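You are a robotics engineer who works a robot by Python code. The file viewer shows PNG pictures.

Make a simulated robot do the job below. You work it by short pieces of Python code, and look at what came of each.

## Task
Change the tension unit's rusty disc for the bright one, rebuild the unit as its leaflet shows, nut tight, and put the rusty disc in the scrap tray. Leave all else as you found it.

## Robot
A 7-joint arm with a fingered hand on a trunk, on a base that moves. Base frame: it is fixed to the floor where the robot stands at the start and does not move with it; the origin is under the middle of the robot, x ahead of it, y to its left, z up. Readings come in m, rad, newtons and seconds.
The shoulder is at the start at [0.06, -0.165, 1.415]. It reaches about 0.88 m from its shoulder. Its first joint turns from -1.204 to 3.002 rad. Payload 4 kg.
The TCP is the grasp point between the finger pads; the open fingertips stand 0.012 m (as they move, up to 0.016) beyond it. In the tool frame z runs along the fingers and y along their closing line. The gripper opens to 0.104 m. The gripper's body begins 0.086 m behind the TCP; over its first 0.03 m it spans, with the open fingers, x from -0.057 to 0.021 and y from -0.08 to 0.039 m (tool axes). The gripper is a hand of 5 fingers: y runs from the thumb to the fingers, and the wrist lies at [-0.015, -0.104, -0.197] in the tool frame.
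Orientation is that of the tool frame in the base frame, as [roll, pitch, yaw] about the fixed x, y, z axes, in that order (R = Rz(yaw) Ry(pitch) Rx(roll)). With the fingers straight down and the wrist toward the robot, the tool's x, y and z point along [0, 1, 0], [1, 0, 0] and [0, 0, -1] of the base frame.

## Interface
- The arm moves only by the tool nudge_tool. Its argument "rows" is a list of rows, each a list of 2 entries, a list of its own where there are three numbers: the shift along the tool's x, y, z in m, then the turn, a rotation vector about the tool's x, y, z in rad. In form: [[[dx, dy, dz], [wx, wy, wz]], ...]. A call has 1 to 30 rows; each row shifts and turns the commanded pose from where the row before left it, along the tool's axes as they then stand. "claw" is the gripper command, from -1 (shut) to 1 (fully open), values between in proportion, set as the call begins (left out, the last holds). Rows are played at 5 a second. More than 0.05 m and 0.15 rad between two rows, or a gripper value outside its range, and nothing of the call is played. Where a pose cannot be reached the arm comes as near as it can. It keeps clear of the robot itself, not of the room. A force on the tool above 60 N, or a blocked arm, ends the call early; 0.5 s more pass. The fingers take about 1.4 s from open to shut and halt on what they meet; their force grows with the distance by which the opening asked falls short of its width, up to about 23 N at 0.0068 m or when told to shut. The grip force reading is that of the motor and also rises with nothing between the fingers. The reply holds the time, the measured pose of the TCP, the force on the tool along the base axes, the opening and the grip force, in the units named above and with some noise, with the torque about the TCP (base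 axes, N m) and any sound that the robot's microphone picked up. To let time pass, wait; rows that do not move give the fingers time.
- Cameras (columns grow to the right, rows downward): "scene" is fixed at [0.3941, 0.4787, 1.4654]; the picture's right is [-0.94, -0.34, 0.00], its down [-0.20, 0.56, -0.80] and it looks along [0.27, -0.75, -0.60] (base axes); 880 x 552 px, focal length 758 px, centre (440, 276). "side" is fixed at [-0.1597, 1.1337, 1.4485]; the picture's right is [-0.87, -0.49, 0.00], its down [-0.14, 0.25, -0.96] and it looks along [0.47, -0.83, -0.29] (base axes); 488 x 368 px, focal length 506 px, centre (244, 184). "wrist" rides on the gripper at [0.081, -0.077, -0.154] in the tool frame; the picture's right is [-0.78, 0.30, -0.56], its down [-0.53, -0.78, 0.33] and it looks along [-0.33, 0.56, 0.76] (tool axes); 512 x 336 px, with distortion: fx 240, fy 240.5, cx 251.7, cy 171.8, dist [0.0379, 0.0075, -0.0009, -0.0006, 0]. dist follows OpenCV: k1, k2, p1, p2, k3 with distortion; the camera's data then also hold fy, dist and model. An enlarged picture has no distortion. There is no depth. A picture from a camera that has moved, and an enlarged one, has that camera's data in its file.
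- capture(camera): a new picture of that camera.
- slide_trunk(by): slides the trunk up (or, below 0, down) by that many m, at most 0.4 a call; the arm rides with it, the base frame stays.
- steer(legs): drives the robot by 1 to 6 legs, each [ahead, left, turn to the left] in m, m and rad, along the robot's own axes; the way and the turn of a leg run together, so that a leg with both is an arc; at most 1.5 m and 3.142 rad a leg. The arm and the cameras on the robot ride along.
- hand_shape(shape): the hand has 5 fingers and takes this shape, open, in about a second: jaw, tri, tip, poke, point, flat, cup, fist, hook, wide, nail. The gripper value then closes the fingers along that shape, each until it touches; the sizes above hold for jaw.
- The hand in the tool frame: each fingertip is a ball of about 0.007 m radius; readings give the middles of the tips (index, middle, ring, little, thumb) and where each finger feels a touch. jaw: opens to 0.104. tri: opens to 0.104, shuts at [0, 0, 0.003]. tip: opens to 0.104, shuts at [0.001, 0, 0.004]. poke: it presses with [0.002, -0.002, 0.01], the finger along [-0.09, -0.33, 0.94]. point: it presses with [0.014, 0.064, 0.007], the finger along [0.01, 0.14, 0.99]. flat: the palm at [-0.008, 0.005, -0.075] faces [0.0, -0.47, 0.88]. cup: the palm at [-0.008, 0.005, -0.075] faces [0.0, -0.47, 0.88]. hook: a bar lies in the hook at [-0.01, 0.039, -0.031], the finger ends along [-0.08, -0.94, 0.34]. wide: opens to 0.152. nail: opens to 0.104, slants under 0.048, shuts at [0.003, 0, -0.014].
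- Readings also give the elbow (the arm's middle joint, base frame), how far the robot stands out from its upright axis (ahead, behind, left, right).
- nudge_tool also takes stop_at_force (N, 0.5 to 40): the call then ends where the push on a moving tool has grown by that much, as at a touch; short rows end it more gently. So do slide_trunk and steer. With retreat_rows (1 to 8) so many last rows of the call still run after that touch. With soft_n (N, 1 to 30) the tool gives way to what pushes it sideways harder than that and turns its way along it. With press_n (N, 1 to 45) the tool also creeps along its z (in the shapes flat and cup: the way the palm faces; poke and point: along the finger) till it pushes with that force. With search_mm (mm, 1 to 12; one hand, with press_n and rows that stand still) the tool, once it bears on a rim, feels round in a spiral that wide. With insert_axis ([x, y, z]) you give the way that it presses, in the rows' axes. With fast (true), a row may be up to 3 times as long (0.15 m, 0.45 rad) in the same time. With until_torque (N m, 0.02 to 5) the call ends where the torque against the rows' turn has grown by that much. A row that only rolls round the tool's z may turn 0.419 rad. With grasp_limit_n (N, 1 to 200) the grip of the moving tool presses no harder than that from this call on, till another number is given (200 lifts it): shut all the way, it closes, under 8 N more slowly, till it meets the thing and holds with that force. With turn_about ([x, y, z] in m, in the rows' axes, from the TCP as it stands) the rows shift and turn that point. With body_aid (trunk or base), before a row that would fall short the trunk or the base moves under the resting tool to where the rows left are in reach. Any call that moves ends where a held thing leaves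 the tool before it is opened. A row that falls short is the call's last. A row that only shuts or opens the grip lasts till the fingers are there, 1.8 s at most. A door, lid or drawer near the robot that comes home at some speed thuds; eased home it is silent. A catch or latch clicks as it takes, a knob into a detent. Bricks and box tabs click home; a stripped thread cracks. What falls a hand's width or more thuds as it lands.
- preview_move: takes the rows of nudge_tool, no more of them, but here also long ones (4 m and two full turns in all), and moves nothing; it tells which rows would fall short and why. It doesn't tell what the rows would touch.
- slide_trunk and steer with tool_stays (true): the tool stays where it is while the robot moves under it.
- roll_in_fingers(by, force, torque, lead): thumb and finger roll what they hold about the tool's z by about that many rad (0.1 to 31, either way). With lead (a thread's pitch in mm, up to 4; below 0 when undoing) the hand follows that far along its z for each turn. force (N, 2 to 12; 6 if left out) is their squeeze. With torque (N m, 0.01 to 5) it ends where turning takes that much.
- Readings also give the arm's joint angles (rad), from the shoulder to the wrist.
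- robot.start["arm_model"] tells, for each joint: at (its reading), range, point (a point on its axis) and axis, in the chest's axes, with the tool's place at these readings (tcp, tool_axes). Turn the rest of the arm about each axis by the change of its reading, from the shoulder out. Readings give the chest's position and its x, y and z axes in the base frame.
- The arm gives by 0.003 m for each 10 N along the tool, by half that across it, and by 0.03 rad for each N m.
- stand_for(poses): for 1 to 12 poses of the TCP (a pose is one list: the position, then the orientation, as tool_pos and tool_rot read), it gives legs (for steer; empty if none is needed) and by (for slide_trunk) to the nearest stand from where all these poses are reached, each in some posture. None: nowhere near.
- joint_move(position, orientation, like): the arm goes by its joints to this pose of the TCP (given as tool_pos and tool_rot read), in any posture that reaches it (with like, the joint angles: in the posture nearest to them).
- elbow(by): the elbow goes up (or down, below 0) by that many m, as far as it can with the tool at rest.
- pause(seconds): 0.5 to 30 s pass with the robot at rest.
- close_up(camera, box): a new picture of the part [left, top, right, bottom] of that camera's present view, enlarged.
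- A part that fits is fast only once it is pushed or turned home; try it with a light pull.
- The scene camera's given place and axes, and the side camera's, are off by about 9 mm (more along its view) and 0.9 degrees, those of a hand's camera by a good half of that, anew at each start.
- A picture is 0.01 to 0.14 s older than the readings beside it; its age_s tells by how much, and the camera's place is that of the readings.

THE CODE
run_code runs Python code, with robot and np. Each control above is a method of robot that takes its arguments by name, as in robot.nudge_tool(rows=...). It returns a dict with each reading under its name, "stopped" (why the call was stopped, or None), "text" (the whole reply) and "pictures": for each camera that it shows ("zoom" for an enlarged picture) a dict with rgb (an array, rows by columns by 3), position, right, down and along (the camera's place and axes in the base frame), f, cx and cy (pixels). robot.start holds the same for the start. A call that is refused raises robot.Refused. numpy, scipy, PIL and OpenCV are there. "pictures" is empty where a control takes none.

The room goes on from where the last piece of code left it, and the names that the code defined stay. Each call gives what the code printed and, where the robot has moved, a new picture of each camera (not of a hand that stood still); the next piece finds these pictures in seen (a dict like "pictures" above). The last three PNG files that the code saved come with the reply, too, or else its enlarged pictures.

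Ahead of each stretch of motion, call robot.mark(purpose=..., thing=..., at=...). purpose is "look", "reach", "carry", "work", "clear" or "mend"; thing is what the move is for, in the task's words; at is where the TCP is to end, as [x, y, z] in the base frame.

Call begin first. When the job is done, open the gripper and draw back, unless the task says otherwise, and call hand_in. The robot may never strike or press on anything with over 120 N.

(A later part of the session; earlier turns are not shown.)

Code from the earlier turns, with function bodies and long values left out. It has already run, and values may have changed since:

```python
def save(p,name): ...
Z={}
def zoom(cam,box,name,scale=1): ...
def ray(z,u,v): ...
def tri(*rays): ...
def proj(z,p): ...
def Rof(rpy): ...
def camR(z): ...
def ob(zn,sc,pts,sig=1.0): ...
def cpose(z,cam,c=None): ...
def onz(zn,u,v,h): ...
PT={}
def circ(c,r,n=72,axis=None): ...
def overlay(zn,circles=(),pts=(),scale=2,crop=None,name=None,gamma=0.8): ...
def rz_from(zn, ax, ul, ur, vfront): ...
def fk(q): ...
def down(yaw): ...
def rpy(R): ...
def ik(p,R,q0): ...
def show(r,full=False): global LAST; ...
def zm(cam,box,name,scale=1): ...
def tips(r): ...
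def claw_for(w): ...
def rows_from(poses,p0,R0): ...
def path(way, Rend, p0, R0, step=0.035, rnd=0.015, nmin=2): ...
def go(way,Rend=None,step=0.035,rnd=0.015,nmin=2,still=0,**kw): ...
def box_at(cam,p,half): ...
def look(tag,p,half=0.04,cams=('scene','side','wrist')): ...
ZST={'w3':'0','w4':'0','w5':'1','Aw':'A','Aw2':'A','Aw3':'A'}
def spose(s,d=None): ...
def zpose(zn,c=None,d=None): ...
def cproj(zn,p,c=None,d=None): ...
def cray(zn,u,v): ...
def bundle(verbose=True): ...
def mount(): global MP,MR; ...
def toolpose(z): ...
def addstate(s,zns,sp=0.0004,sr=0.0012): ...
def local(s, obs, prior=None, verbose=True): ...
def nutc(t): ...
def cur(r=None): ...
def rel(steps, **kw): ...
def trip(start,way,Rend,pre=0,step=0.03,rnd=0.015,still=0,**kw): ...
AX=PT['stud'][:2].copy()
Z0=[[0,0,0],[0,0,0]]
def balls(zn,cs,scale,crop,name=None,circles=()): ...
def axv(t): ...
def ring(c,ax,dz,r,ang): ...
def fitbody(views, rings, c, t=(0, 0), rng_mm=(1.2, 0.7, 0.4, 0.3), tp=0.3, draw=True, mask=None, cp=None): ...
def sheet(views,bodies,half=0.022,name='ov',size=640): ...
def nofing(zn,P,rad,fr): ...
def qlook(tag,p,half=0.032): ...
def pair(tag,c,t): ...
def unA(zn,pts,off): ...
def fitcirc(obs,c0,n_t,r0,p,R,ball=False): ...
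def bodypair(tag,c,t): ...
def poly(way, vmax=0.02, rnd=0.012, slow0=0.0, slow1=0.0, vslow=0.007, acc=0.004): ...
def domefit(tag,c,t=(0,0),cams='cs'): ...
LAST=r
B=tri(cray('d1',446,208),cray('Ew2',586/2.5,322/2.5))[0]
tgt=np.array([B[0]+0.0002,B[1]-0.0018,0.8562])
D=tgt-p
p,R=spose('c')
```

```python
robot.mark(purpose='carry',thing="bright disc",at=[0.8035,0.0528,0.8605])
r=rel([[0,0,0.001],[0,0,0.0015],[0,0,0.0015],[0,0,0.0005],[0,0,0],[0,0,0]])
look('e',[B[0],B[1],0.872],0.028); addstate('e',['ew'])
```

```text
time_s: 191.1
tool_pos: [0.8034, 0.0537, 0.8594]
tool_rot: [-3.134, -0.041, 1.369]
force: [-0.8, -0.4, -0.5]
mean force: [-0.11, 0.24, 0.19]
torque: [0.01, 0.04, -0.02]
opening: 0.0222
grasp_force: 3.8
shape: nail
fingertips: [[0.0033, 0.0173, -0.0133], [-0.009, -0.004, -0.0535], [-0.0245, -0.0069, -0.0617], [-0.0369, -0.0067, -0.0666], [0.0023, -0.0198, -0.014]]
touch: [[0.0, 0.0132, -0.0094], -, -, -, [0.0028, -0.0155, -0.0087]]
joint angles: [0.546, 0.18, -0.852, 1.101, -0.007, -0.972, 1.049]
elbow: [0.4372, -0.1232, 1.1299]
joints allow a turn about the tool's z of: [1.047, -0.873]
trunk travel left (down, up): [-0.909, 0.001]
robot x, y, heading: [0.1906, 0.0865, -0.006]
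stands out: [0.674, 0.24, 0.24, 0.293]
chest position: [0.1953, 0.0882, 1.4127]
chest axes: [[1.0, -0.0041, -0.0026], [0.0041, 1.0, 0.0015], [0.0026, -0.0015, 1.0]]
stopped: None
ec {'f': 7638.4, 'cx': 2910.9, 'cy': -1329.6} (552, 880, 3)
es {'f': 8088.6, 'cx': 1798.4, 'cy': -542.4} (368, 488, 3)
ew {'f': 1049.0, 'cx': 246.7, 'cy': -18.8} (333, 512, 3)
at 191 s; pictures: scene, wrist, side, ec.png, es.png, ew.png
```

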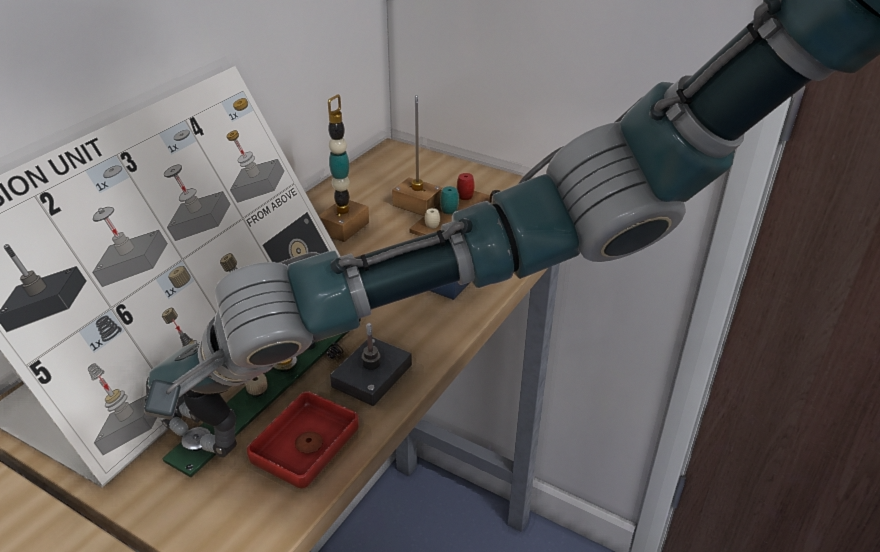

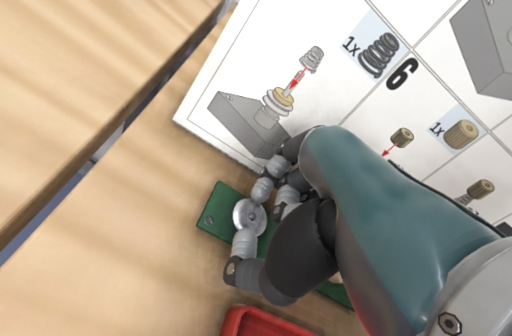

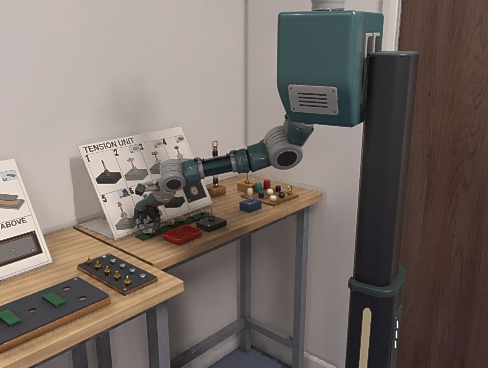

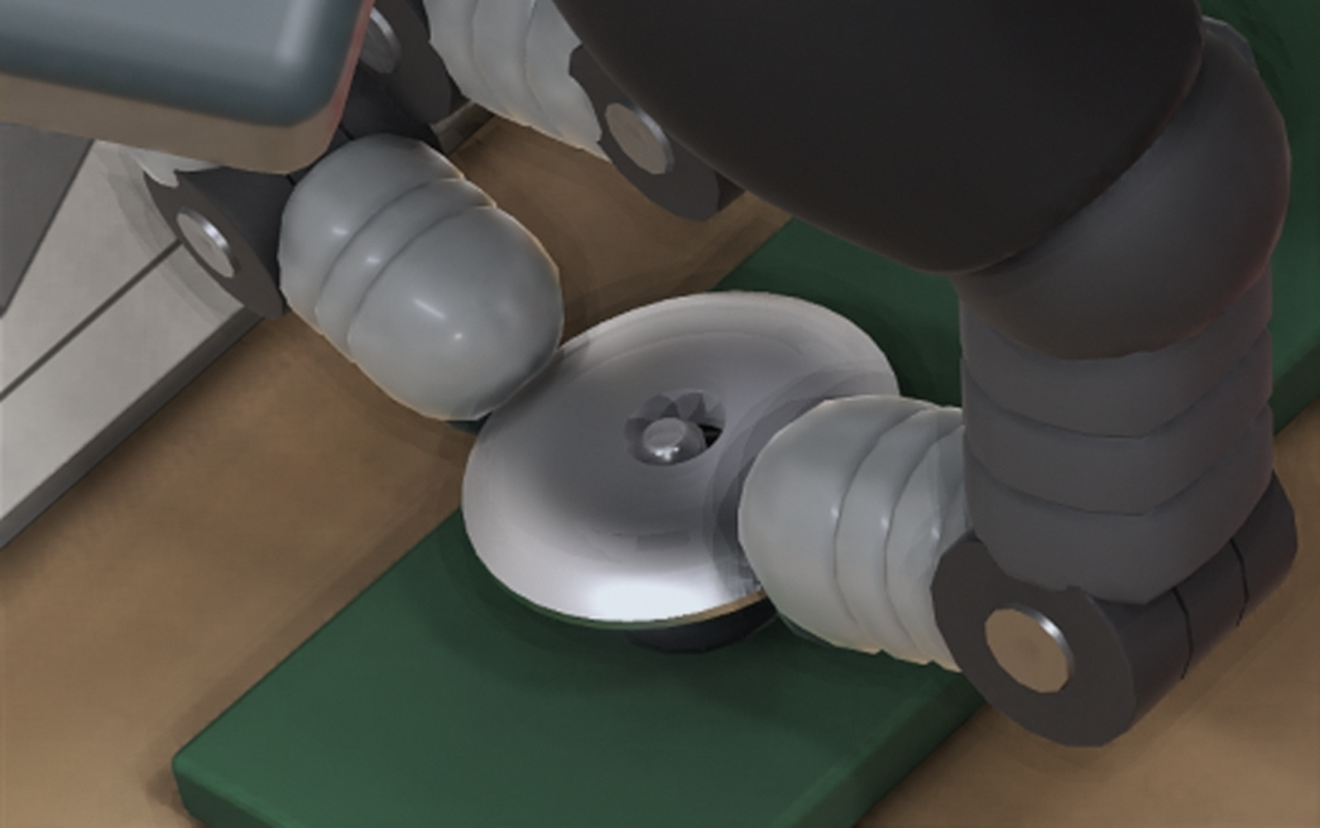

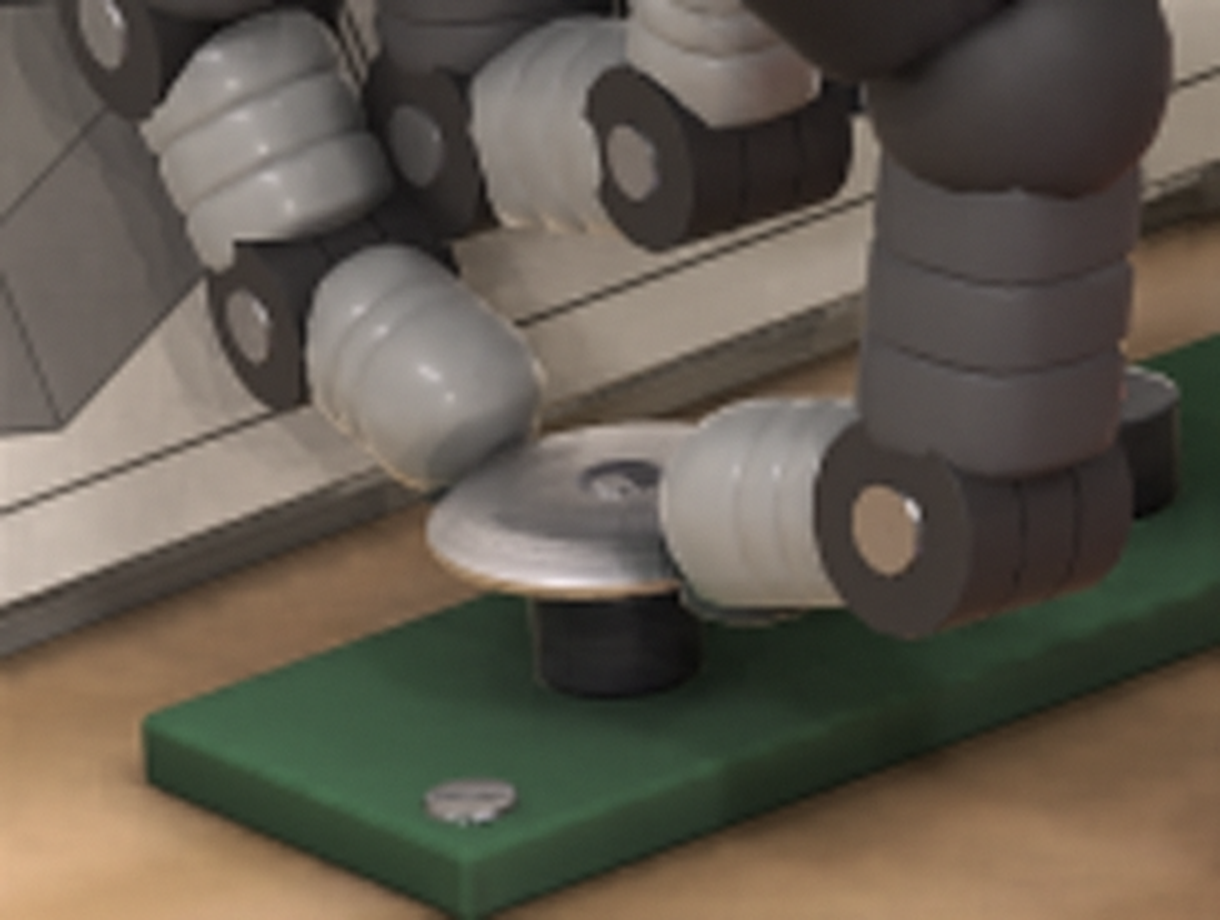

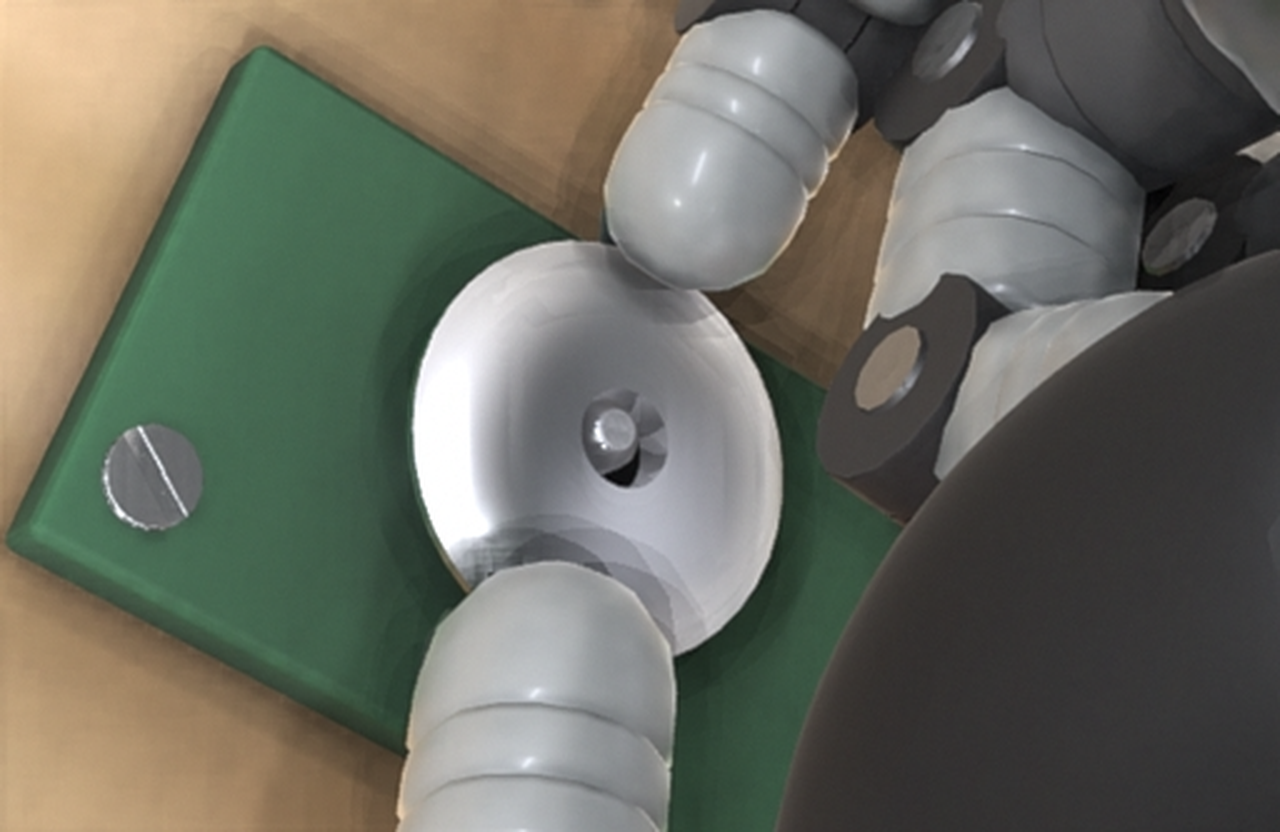

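```python
o=local('e',{'ew':(2.5,dict(h=(624,439),ss1=(152,477))),'ec':(1.5,dict(h=(676,428))),'es':(2.5,dict(h=(624,479)))})
d1=np.array([*AX,0.935]); D=d1-o['h']
steps=poly([[0,0,0.04],[D[0],D[1],D[2]+0.02],D],vmax=0.028,rnd=[0.03,0.014],slow0=0.005,slow1=0.004,vslow=0.005,acc=0.005); print(len(steps))
robot.mark(purpose='carry',thing="bright disc",at=(spose('e')[0]+D).tolist())
r=rel(list(steps)+[[0,0,0]])
look('f',[*AX,0.93],0.03); addstate('f',['fw'])
```

```text
hand [0.8033 0.0532 0.8604] off [-0.0016  0.0005 -0.0012 -0.0001 -0.0001  0.0001] res [-1.   0.5  0.5  0.1  0.5 -1.  -1.5  0.5]
h [0.803  0.0533 0.8702] tool [ 0.0005 -0.0004 -0.0098]
15
time_s: 194.7
tool_pos: [0.6789, -0.1098, 0.9228]
tool_rot: [-3.134, -0.041, 1.369]
force: [0.0, -0.2, -1.0]
torque: [0.0, 0.02, -0.01]
opening: 0.0222
grasp_force: 3.3
shape: nail
fingertips: [[0.0033, 0.0173, -0.0133], [-0.009, -0.004, -0.0535], [-0.0245, -0.0069, -0.0617], [-0.0369, -0.0067, -0.0666], [0.0023, -0.0198, -0.014]]
touch: [[0.0002, 0.0135, -0.009], -, -, -, [0.003, -0.015, -0.0086]]
joint angles: [0.208, 0.754, -0.707, 1.829, 0.178, -1.08, 1.052]
elbow: [0.3166, -0.298, 1.1677]
joints allow a turn about the tool's z of: [3.316, -3.84]
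trunk travel left (down, up): [-0.909, 0.001]
robot x, y, heading: [0.1906, 0.0865, -0.006]
stands out: [0.549, 0.24, 0.24, 0.473]
chest position: [0.1936, 0.0861, 1.4139]
chest axes: [[1.0, -0.0041, -0.0016], [0.0041, 1.0, 0.0028], [0.0016, -0.0028, 1.0]]
stopped: None
fc {'f': 7652.4, 'cx': 1157.5, 'cy': -191.7} (552, 880, 3)
fs {'f': 8088.6, 'cx': 769.6, 'cy': -114.4} (368, 488, 3)
fw {'f': 996.1, 'cx': 269.3, 'cy': -22.9} (333, 512, 3)
at 195 s; pictures: scene, wrist, side, fc.png, fs.png, fw.png
```

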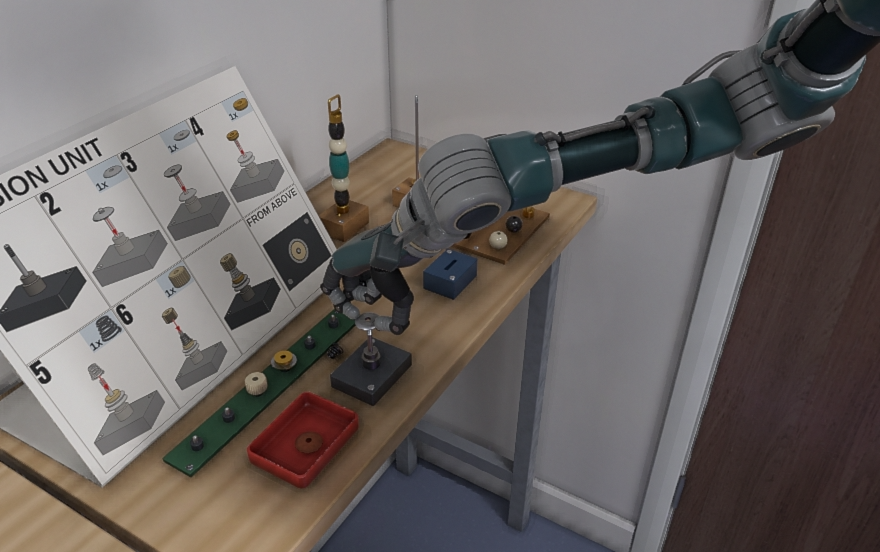

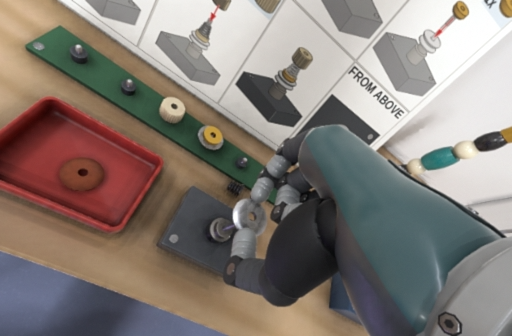

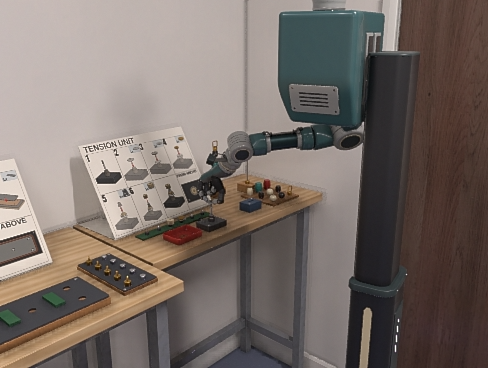

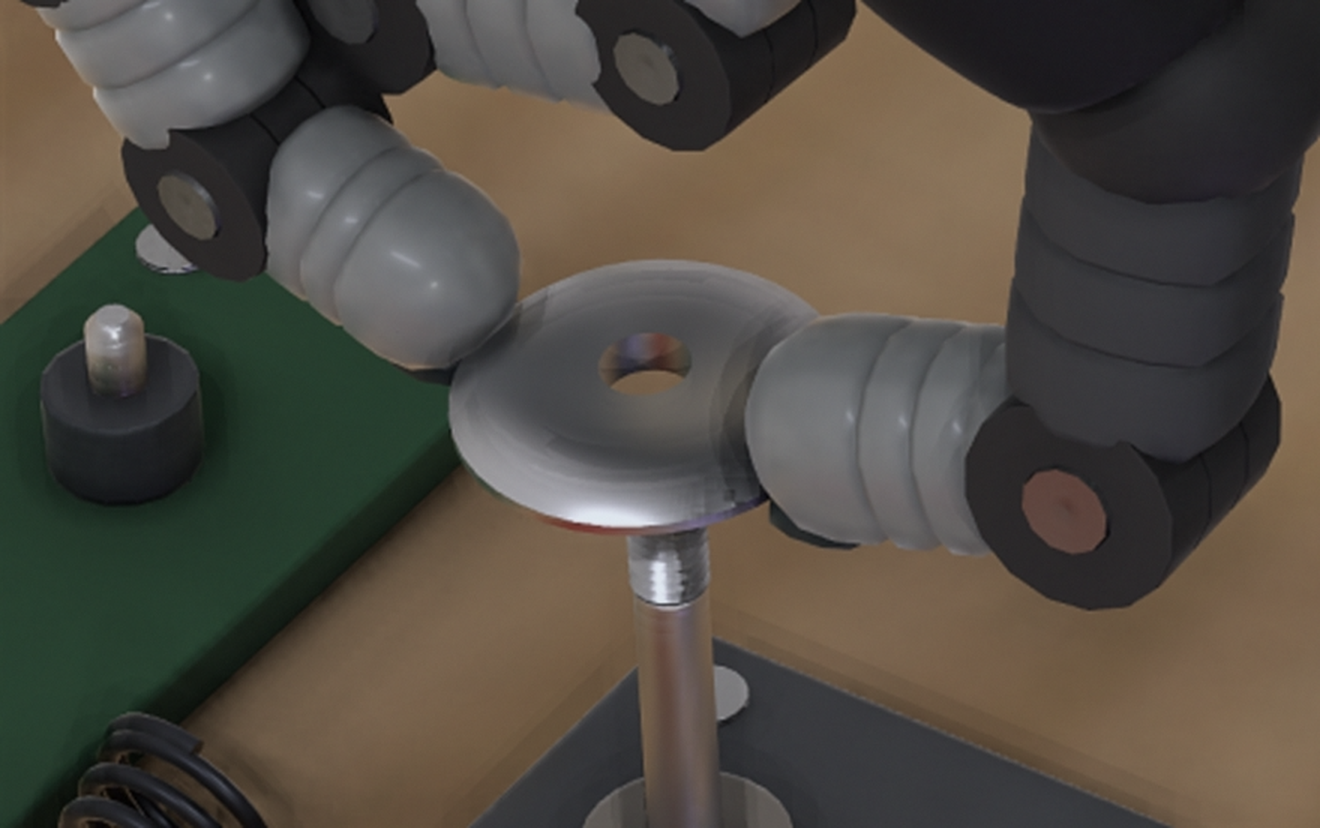

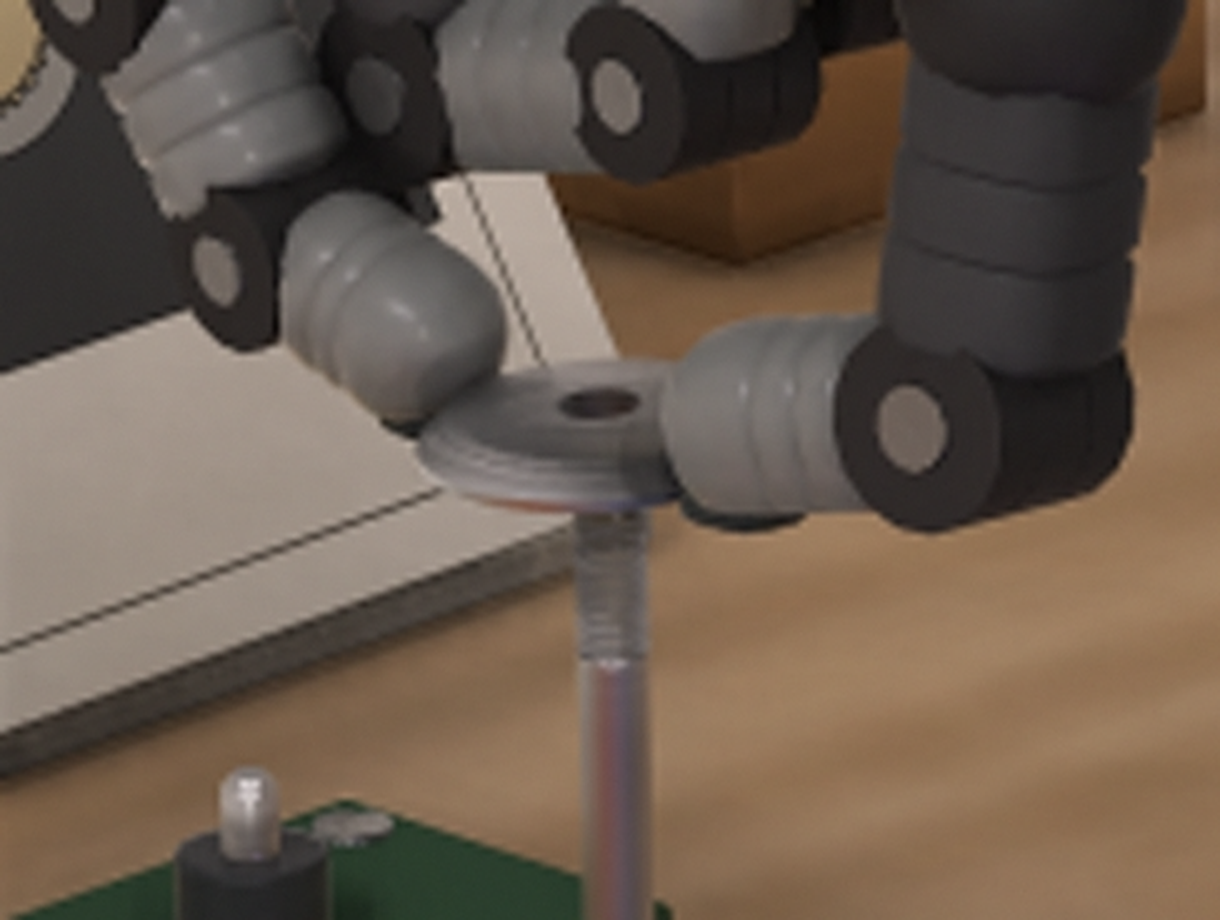

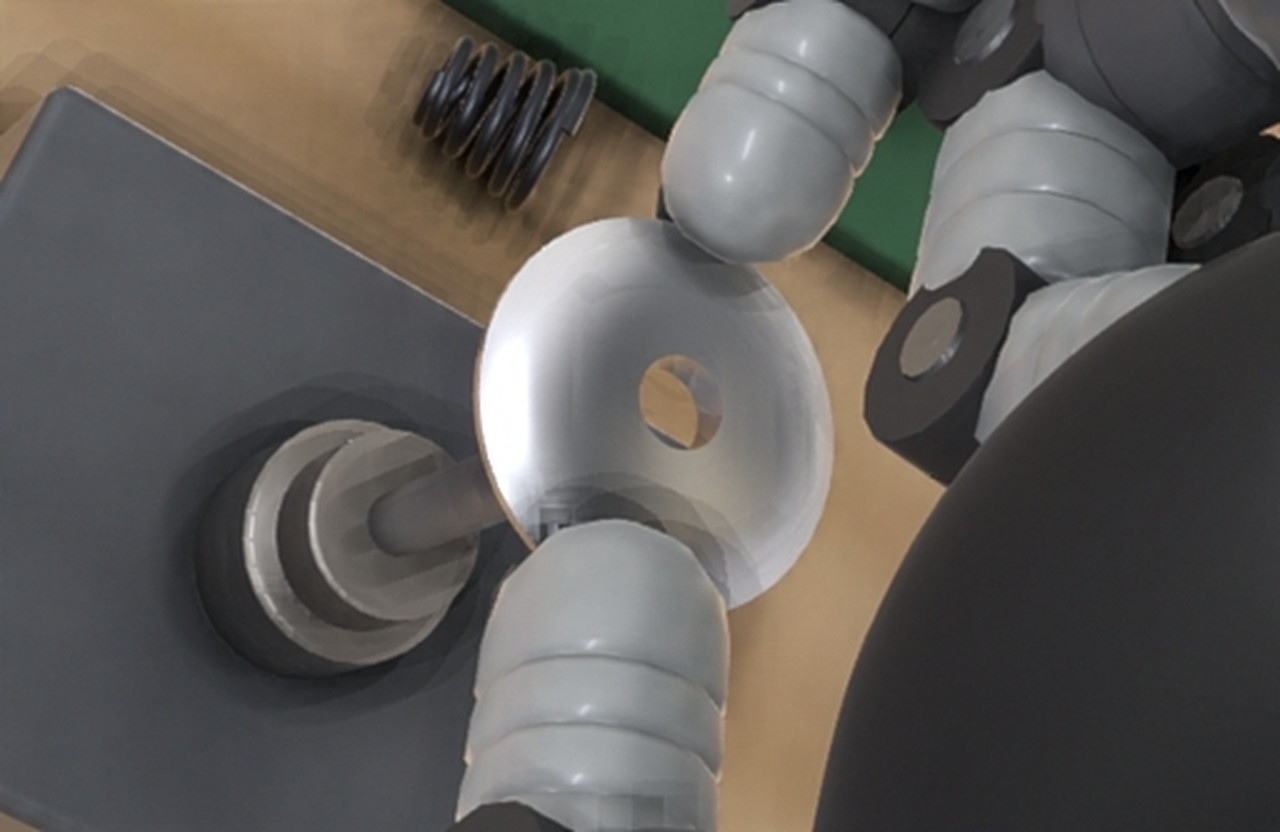

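```python
zm('wrist',box_at('wrist',PT['us'],0.02),'fw2',1); ZST['fw2']='f'
def blob(zn,p,rad=0.0035,thr=None):
    # centre of a screw head near its predicted place
    z=Z[zn]; q=cproj(zn,p); o_,_=zpose(zn); pr=z['f']*rad/np.linalg.norm(p-o_); g=np.asarray(z['rgb']).astype(float).mean(2)
    x=fitbody([zn],[(0,rad,'all')],p,rng_mm=(2,1,0.5),tp=0.001); return cproj(zn,x[:3])
print(tri(cray('fc',645/1.5,363/1.5),cray('fs',599/2.5,402/2.5)))
PT['sh']=np.array([*AX,0.8890])
o=local('f',{'fw':(2.5,dict(h=(680,402),sh=(392,528),hm=(931,337))),'fc':(1.5,dict(h=(645,363),hm=(646,68))),'fs':(2.5,dict(h=(599,402),hm=(617,97)))})
print(o['h']-PT['stud'])
```

```text
fw2 {'f': 1704.9, 'cx': 808.3, 'cy': -295.0} (333, 512, 3)
(array([ 0.6781, -0.1082,  0.9348]), [5.231178804484787e-05, 5.231178804491001e-05])
hand [ 0.6789 -0.1092  0.9234] off [ 0.0009 -0.0001 -0.0001 -0.0003 -0.0008 -0.    ] res [-0.4  0.5  0.8 -1.2 -0.2  0.2 -0.  -0.6  0.  -0.3 -0.4  0.5 -0.3  0.3]
h [ 0.6782 -0.1083  0.9346] tool [ 0.0012 -0.0009 -0.0112]
hm [ 0.6786 -0.1124  0.9585] tool [-0.0017  0.     -0.0353]
[0.0009 0.0001 0.0076]
at 195 s; pictures: fw2.png
```

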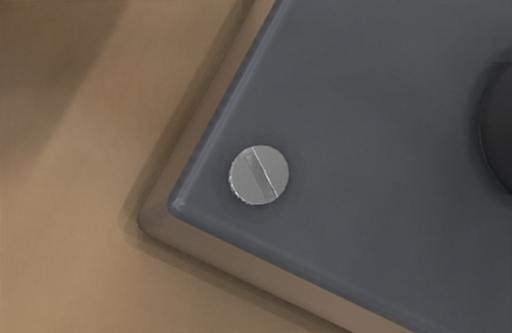

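```python
robot.mark(purpose='carry',thing="bright disc",at=[0.678,-0.1093,0.8817])
r=rel([[-0.0007,0,-0.0015]]+[[0,0,-0.002]]*4+[[0,0,-0.003]]+[[0,0,-0.0048]]*5+[[0,0,-0.003],[0,0,-0.0015],[0,0,-0.0007]],stop_at_force=4)
look('g',[*AX,0.90],0.032); addstate('g',['gw'])
```

```text
time_s: 198.3
tool_pos: [0.6761, -0.1079, 0.8832]
tool_rot: [-3.134, -0.041, 1.369]
force: [1.6, -0.2, 0.0]
torque: [0.01, 0.05, 0.01]
opening: 0.0207
grasp_force: 3.4
shape: nail
fingertips: [[0.0021, 0.0168, -0.0131], [-0.0093, -0.0037, -0.0536], [-0.0245, -0.0069, -0.0617], [-0.0369, -0.0067, -0.0666], [0.0023, -0.0198, -0.014]]
touch: [[-0.0007, 0.0135, -0.0077], -, -, -, [0.0026, -0.0156, -0.0088]]
joint angles: [0.18, 0.705, -0.721, 1.717, 0.117, -0.984, 1.063]
elbow: [0.3133, -0.2852, 1.1538]
joints allow a turn about the tool's z of: [3.142, -0.873]
trunk travel left (down, up): [-0.909, 0.001]
robot x, y, heading: [0.1906, 0.0865, -0.006]
stands out: [0.547, 0.24, 0.24, 0.46]
chest position: [0.1938, 0.0865, 1.4139]
chest axes: [[1.0, -0.0039, -0.0017], [0.0039, 1.0, 0.0026], [0.0017, -0.0026, 1.0]]
stopped: None
gc {'f': 7330.7, 'cx': 1114.3, 'cy': -372.2} (552, 880, 3)
gs {'f': 8088.6, 'cx': 766.4, 'cy': -258.4} (368, 488, 3)
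gw {'f': 904.8, 'cx': 231.8, 'cy': 16.1} (333, 512, 3)
at 198 s; pictures: scene, wrist, side, gc.png, gs.png, gw.png
```

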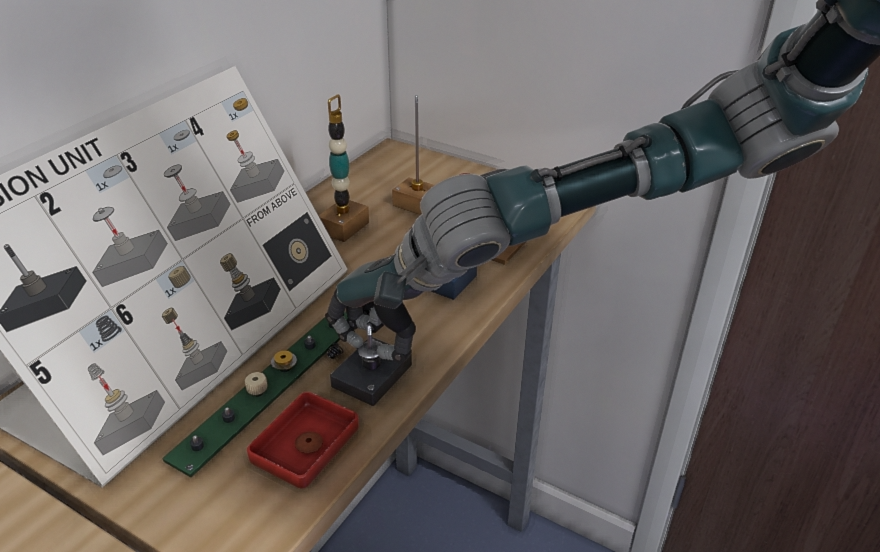

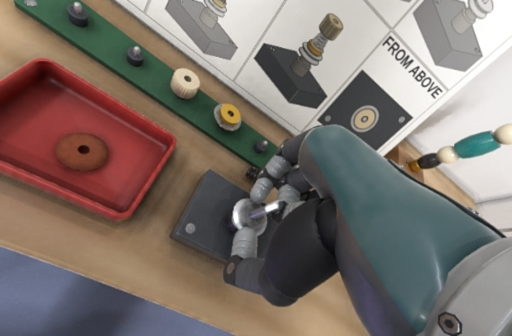

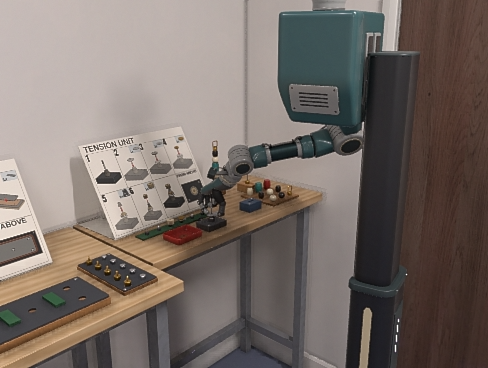

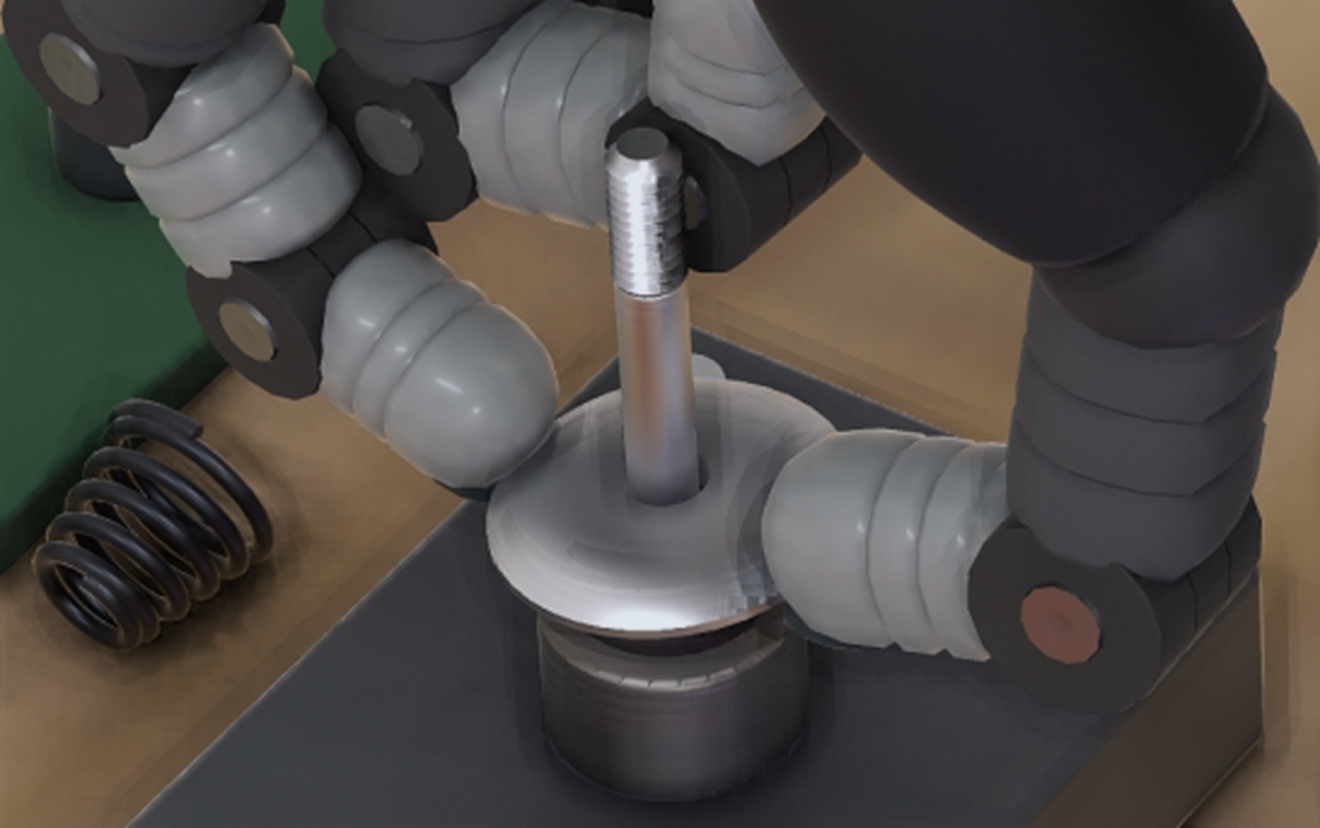

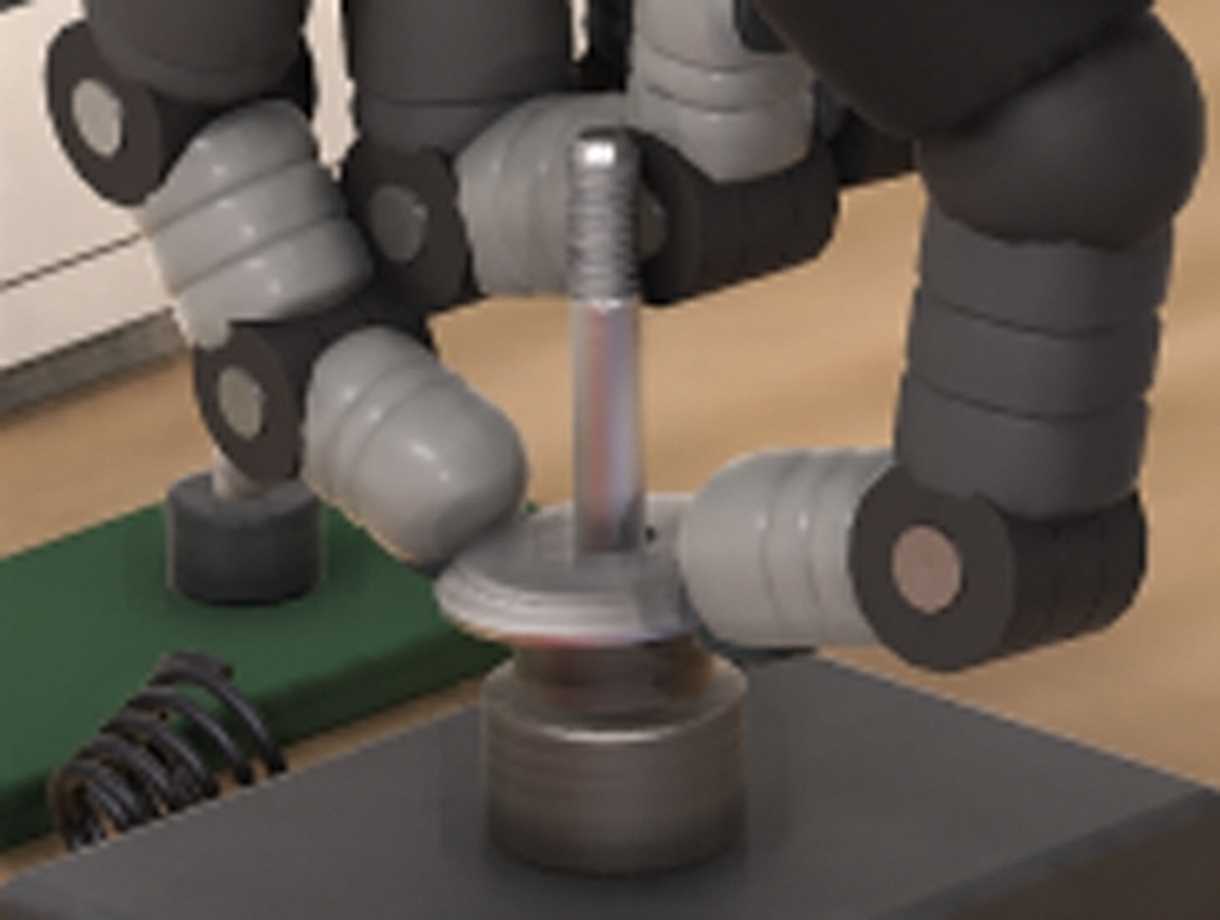

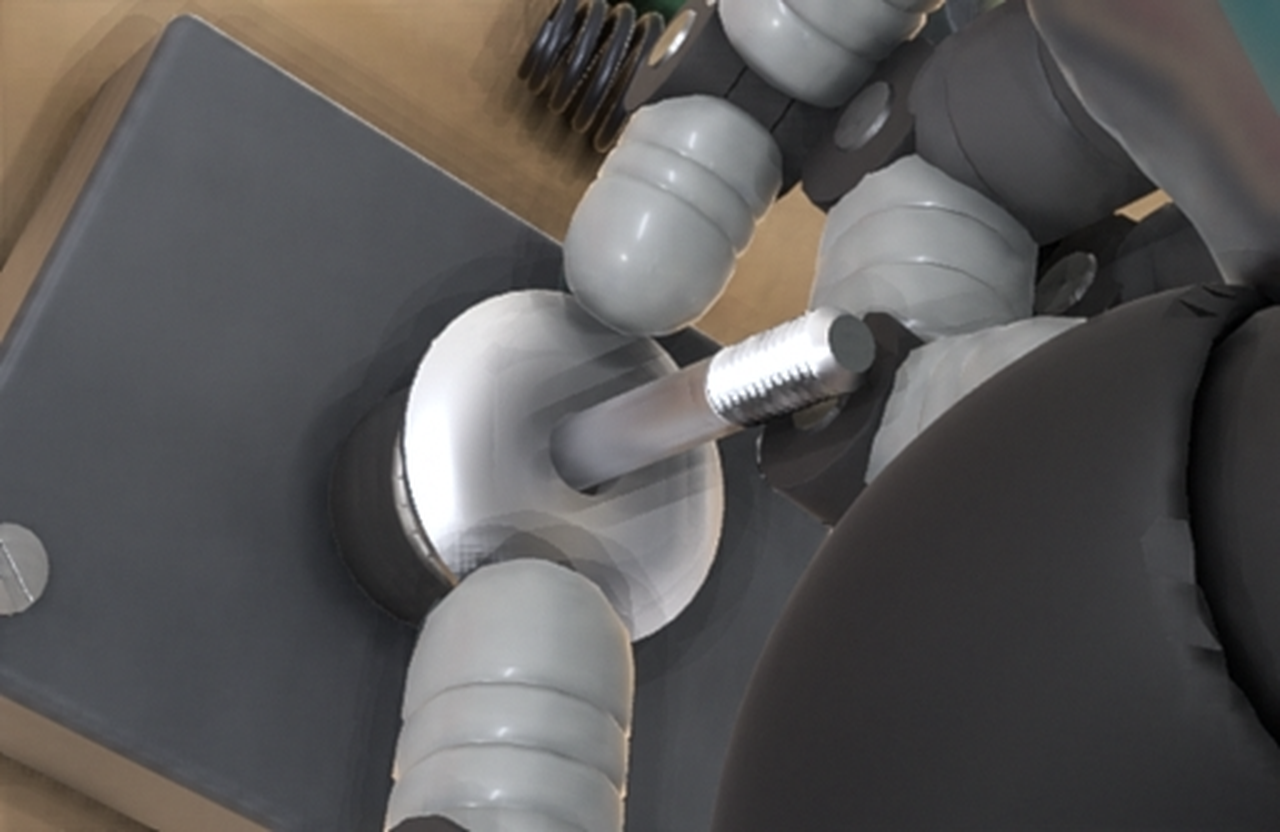

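```python
o=local('g',{'gw':(2.5,dict(stud=(851,343),us=(4,568))),'gc':(1.5,dict(ht=(1060,624),hi=(248,330))),'gs':(2.5,dict(ht=(927,570),hi=(240,403)))})
p=spose('g')[0]
qlook('h',[*PT['p4'][:2],0.87],0.026)
xd,xw=bodypair('h',[0.7757,-0.0809,0.8731],(0,0))
R=Rof(LAST['tool_rot'])
robot.mark(purpose='clear',thing="bright disc",at=p.tolist())
r=robot.nudge_tool(rows=[[(R.T@[0.0005,-0.0007,-0.0004]).tolist(),[0,0,0]],Z0,Z0],claw=claw_for(0.037)); LAST=r; print(r['opening'],r['tool_pos'],r['force'])
p=p+[0.0005,-0.0007,-0.0004]
tgt=np.array([xd[0]+0.0003,xd[1]-0.0018,0.8597]); D=tgt-p
steps=poly([[0,0,0.06],[D[0],D[1],0.04],D],vmax=0.03,rnd=[0.014,0.03],slow0=0.008,slow1=0.012,vslow=0.009,acc=0.006); print(len(steps))
robot.mark(purpose='reach',thing="tension unit's upper disc with the washer",at=tgt.tolist())
r=rel(list(steps)+[[0,0,0]])
look('i',[*PT['p4'][:2],0.875],0.032); addstate('i',['iw'])
```

```text
hand [ 0.677  -0.109   0.8828] off [ 0.0005 -0.0001  0.0006  0.0005 -0.0004 -0.0005] res [ 0.5  0.5 -0.4 -0.8  0.  -0.  -0.2  0.1 -0.   0.   0.4 -0.1]
hi [ 0.7123 -0.1081  0.8987] tool [ 0.0085  0.0342 -0.016 ]
ht [ 0.638  -0.0932  0.903 ] tool [ 0.0085 -0.0417 -0.0194]
fit c [ 0.7757 -0.0814  0.8729] tilt [-0.0014  0.0069] inliers 220 / 250
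fit c [ 0.7756 -0.0814  0.8729] tilt [-0.0011  0.0071] inliers 223 / 244
fit c [ 0.7756 -0.0814  0.8669] tilt [-0.002  -0.0015] inliers 151 / 162
0.0374 [0.6767, -0.1099, 0.883] [0.3, -1.1, 0.2]
12
time_s: 202.9
tool_pos: [0.7763, -0.0831, 0.8597]
tool_rot: [-3.134, -0.041, 1.369]
force: [0.0, 0.5, 0.0]
torque: [-0.01, 0.01, 0.02]
opening: 0.0374
grasp_force: 0.1
shape: nail
fingertips: [[0.0013, 0.0257, -0.0147], [-0.0095, -0.0036, -0.047], [-0.0254, -0.0075, -0.0549], [-0.0363, -0.0082, -0.0623], [0.001, -0.027, -0.0151]]
joint angles: [0.436, 0.487, -0.782, 1.307, 0.169, -0.888, 0.942]
elbow: [0.3946, -0.2256, 1.1427]
joints allow a turn about the tool's z of: [1.745, -0.698]
trunk travel left (down, up): [-0.909, 0.001]
robot x, y, heading: [0.1906, 0.0865, -0.006]
stands out: [0.653, 0.24, 0.24, 0.395]
chest position: [0.1936, 0.0868, 1.4136]
chest axes: [[1.0, -0.0041, -0.0023], [0.0041, 1.0, 0.0023], [0.0023, -0.0024, 1.0]]
stopped: None
ic {'f': 7501.5, 'cx': 1991.1, 'cy': -512.4} (552, 880, 3)
is {'f': 8088.6, 'cx': 1247.2, 'cy': -334.4} (368, 488, 3)
iw {'f': 900.6, 'cx': 249.2, 'cy': 6.9} (333, 512, 3)
at 203 s; pictures: scene, wrist, side, ic.png, is.png, iw.png
```

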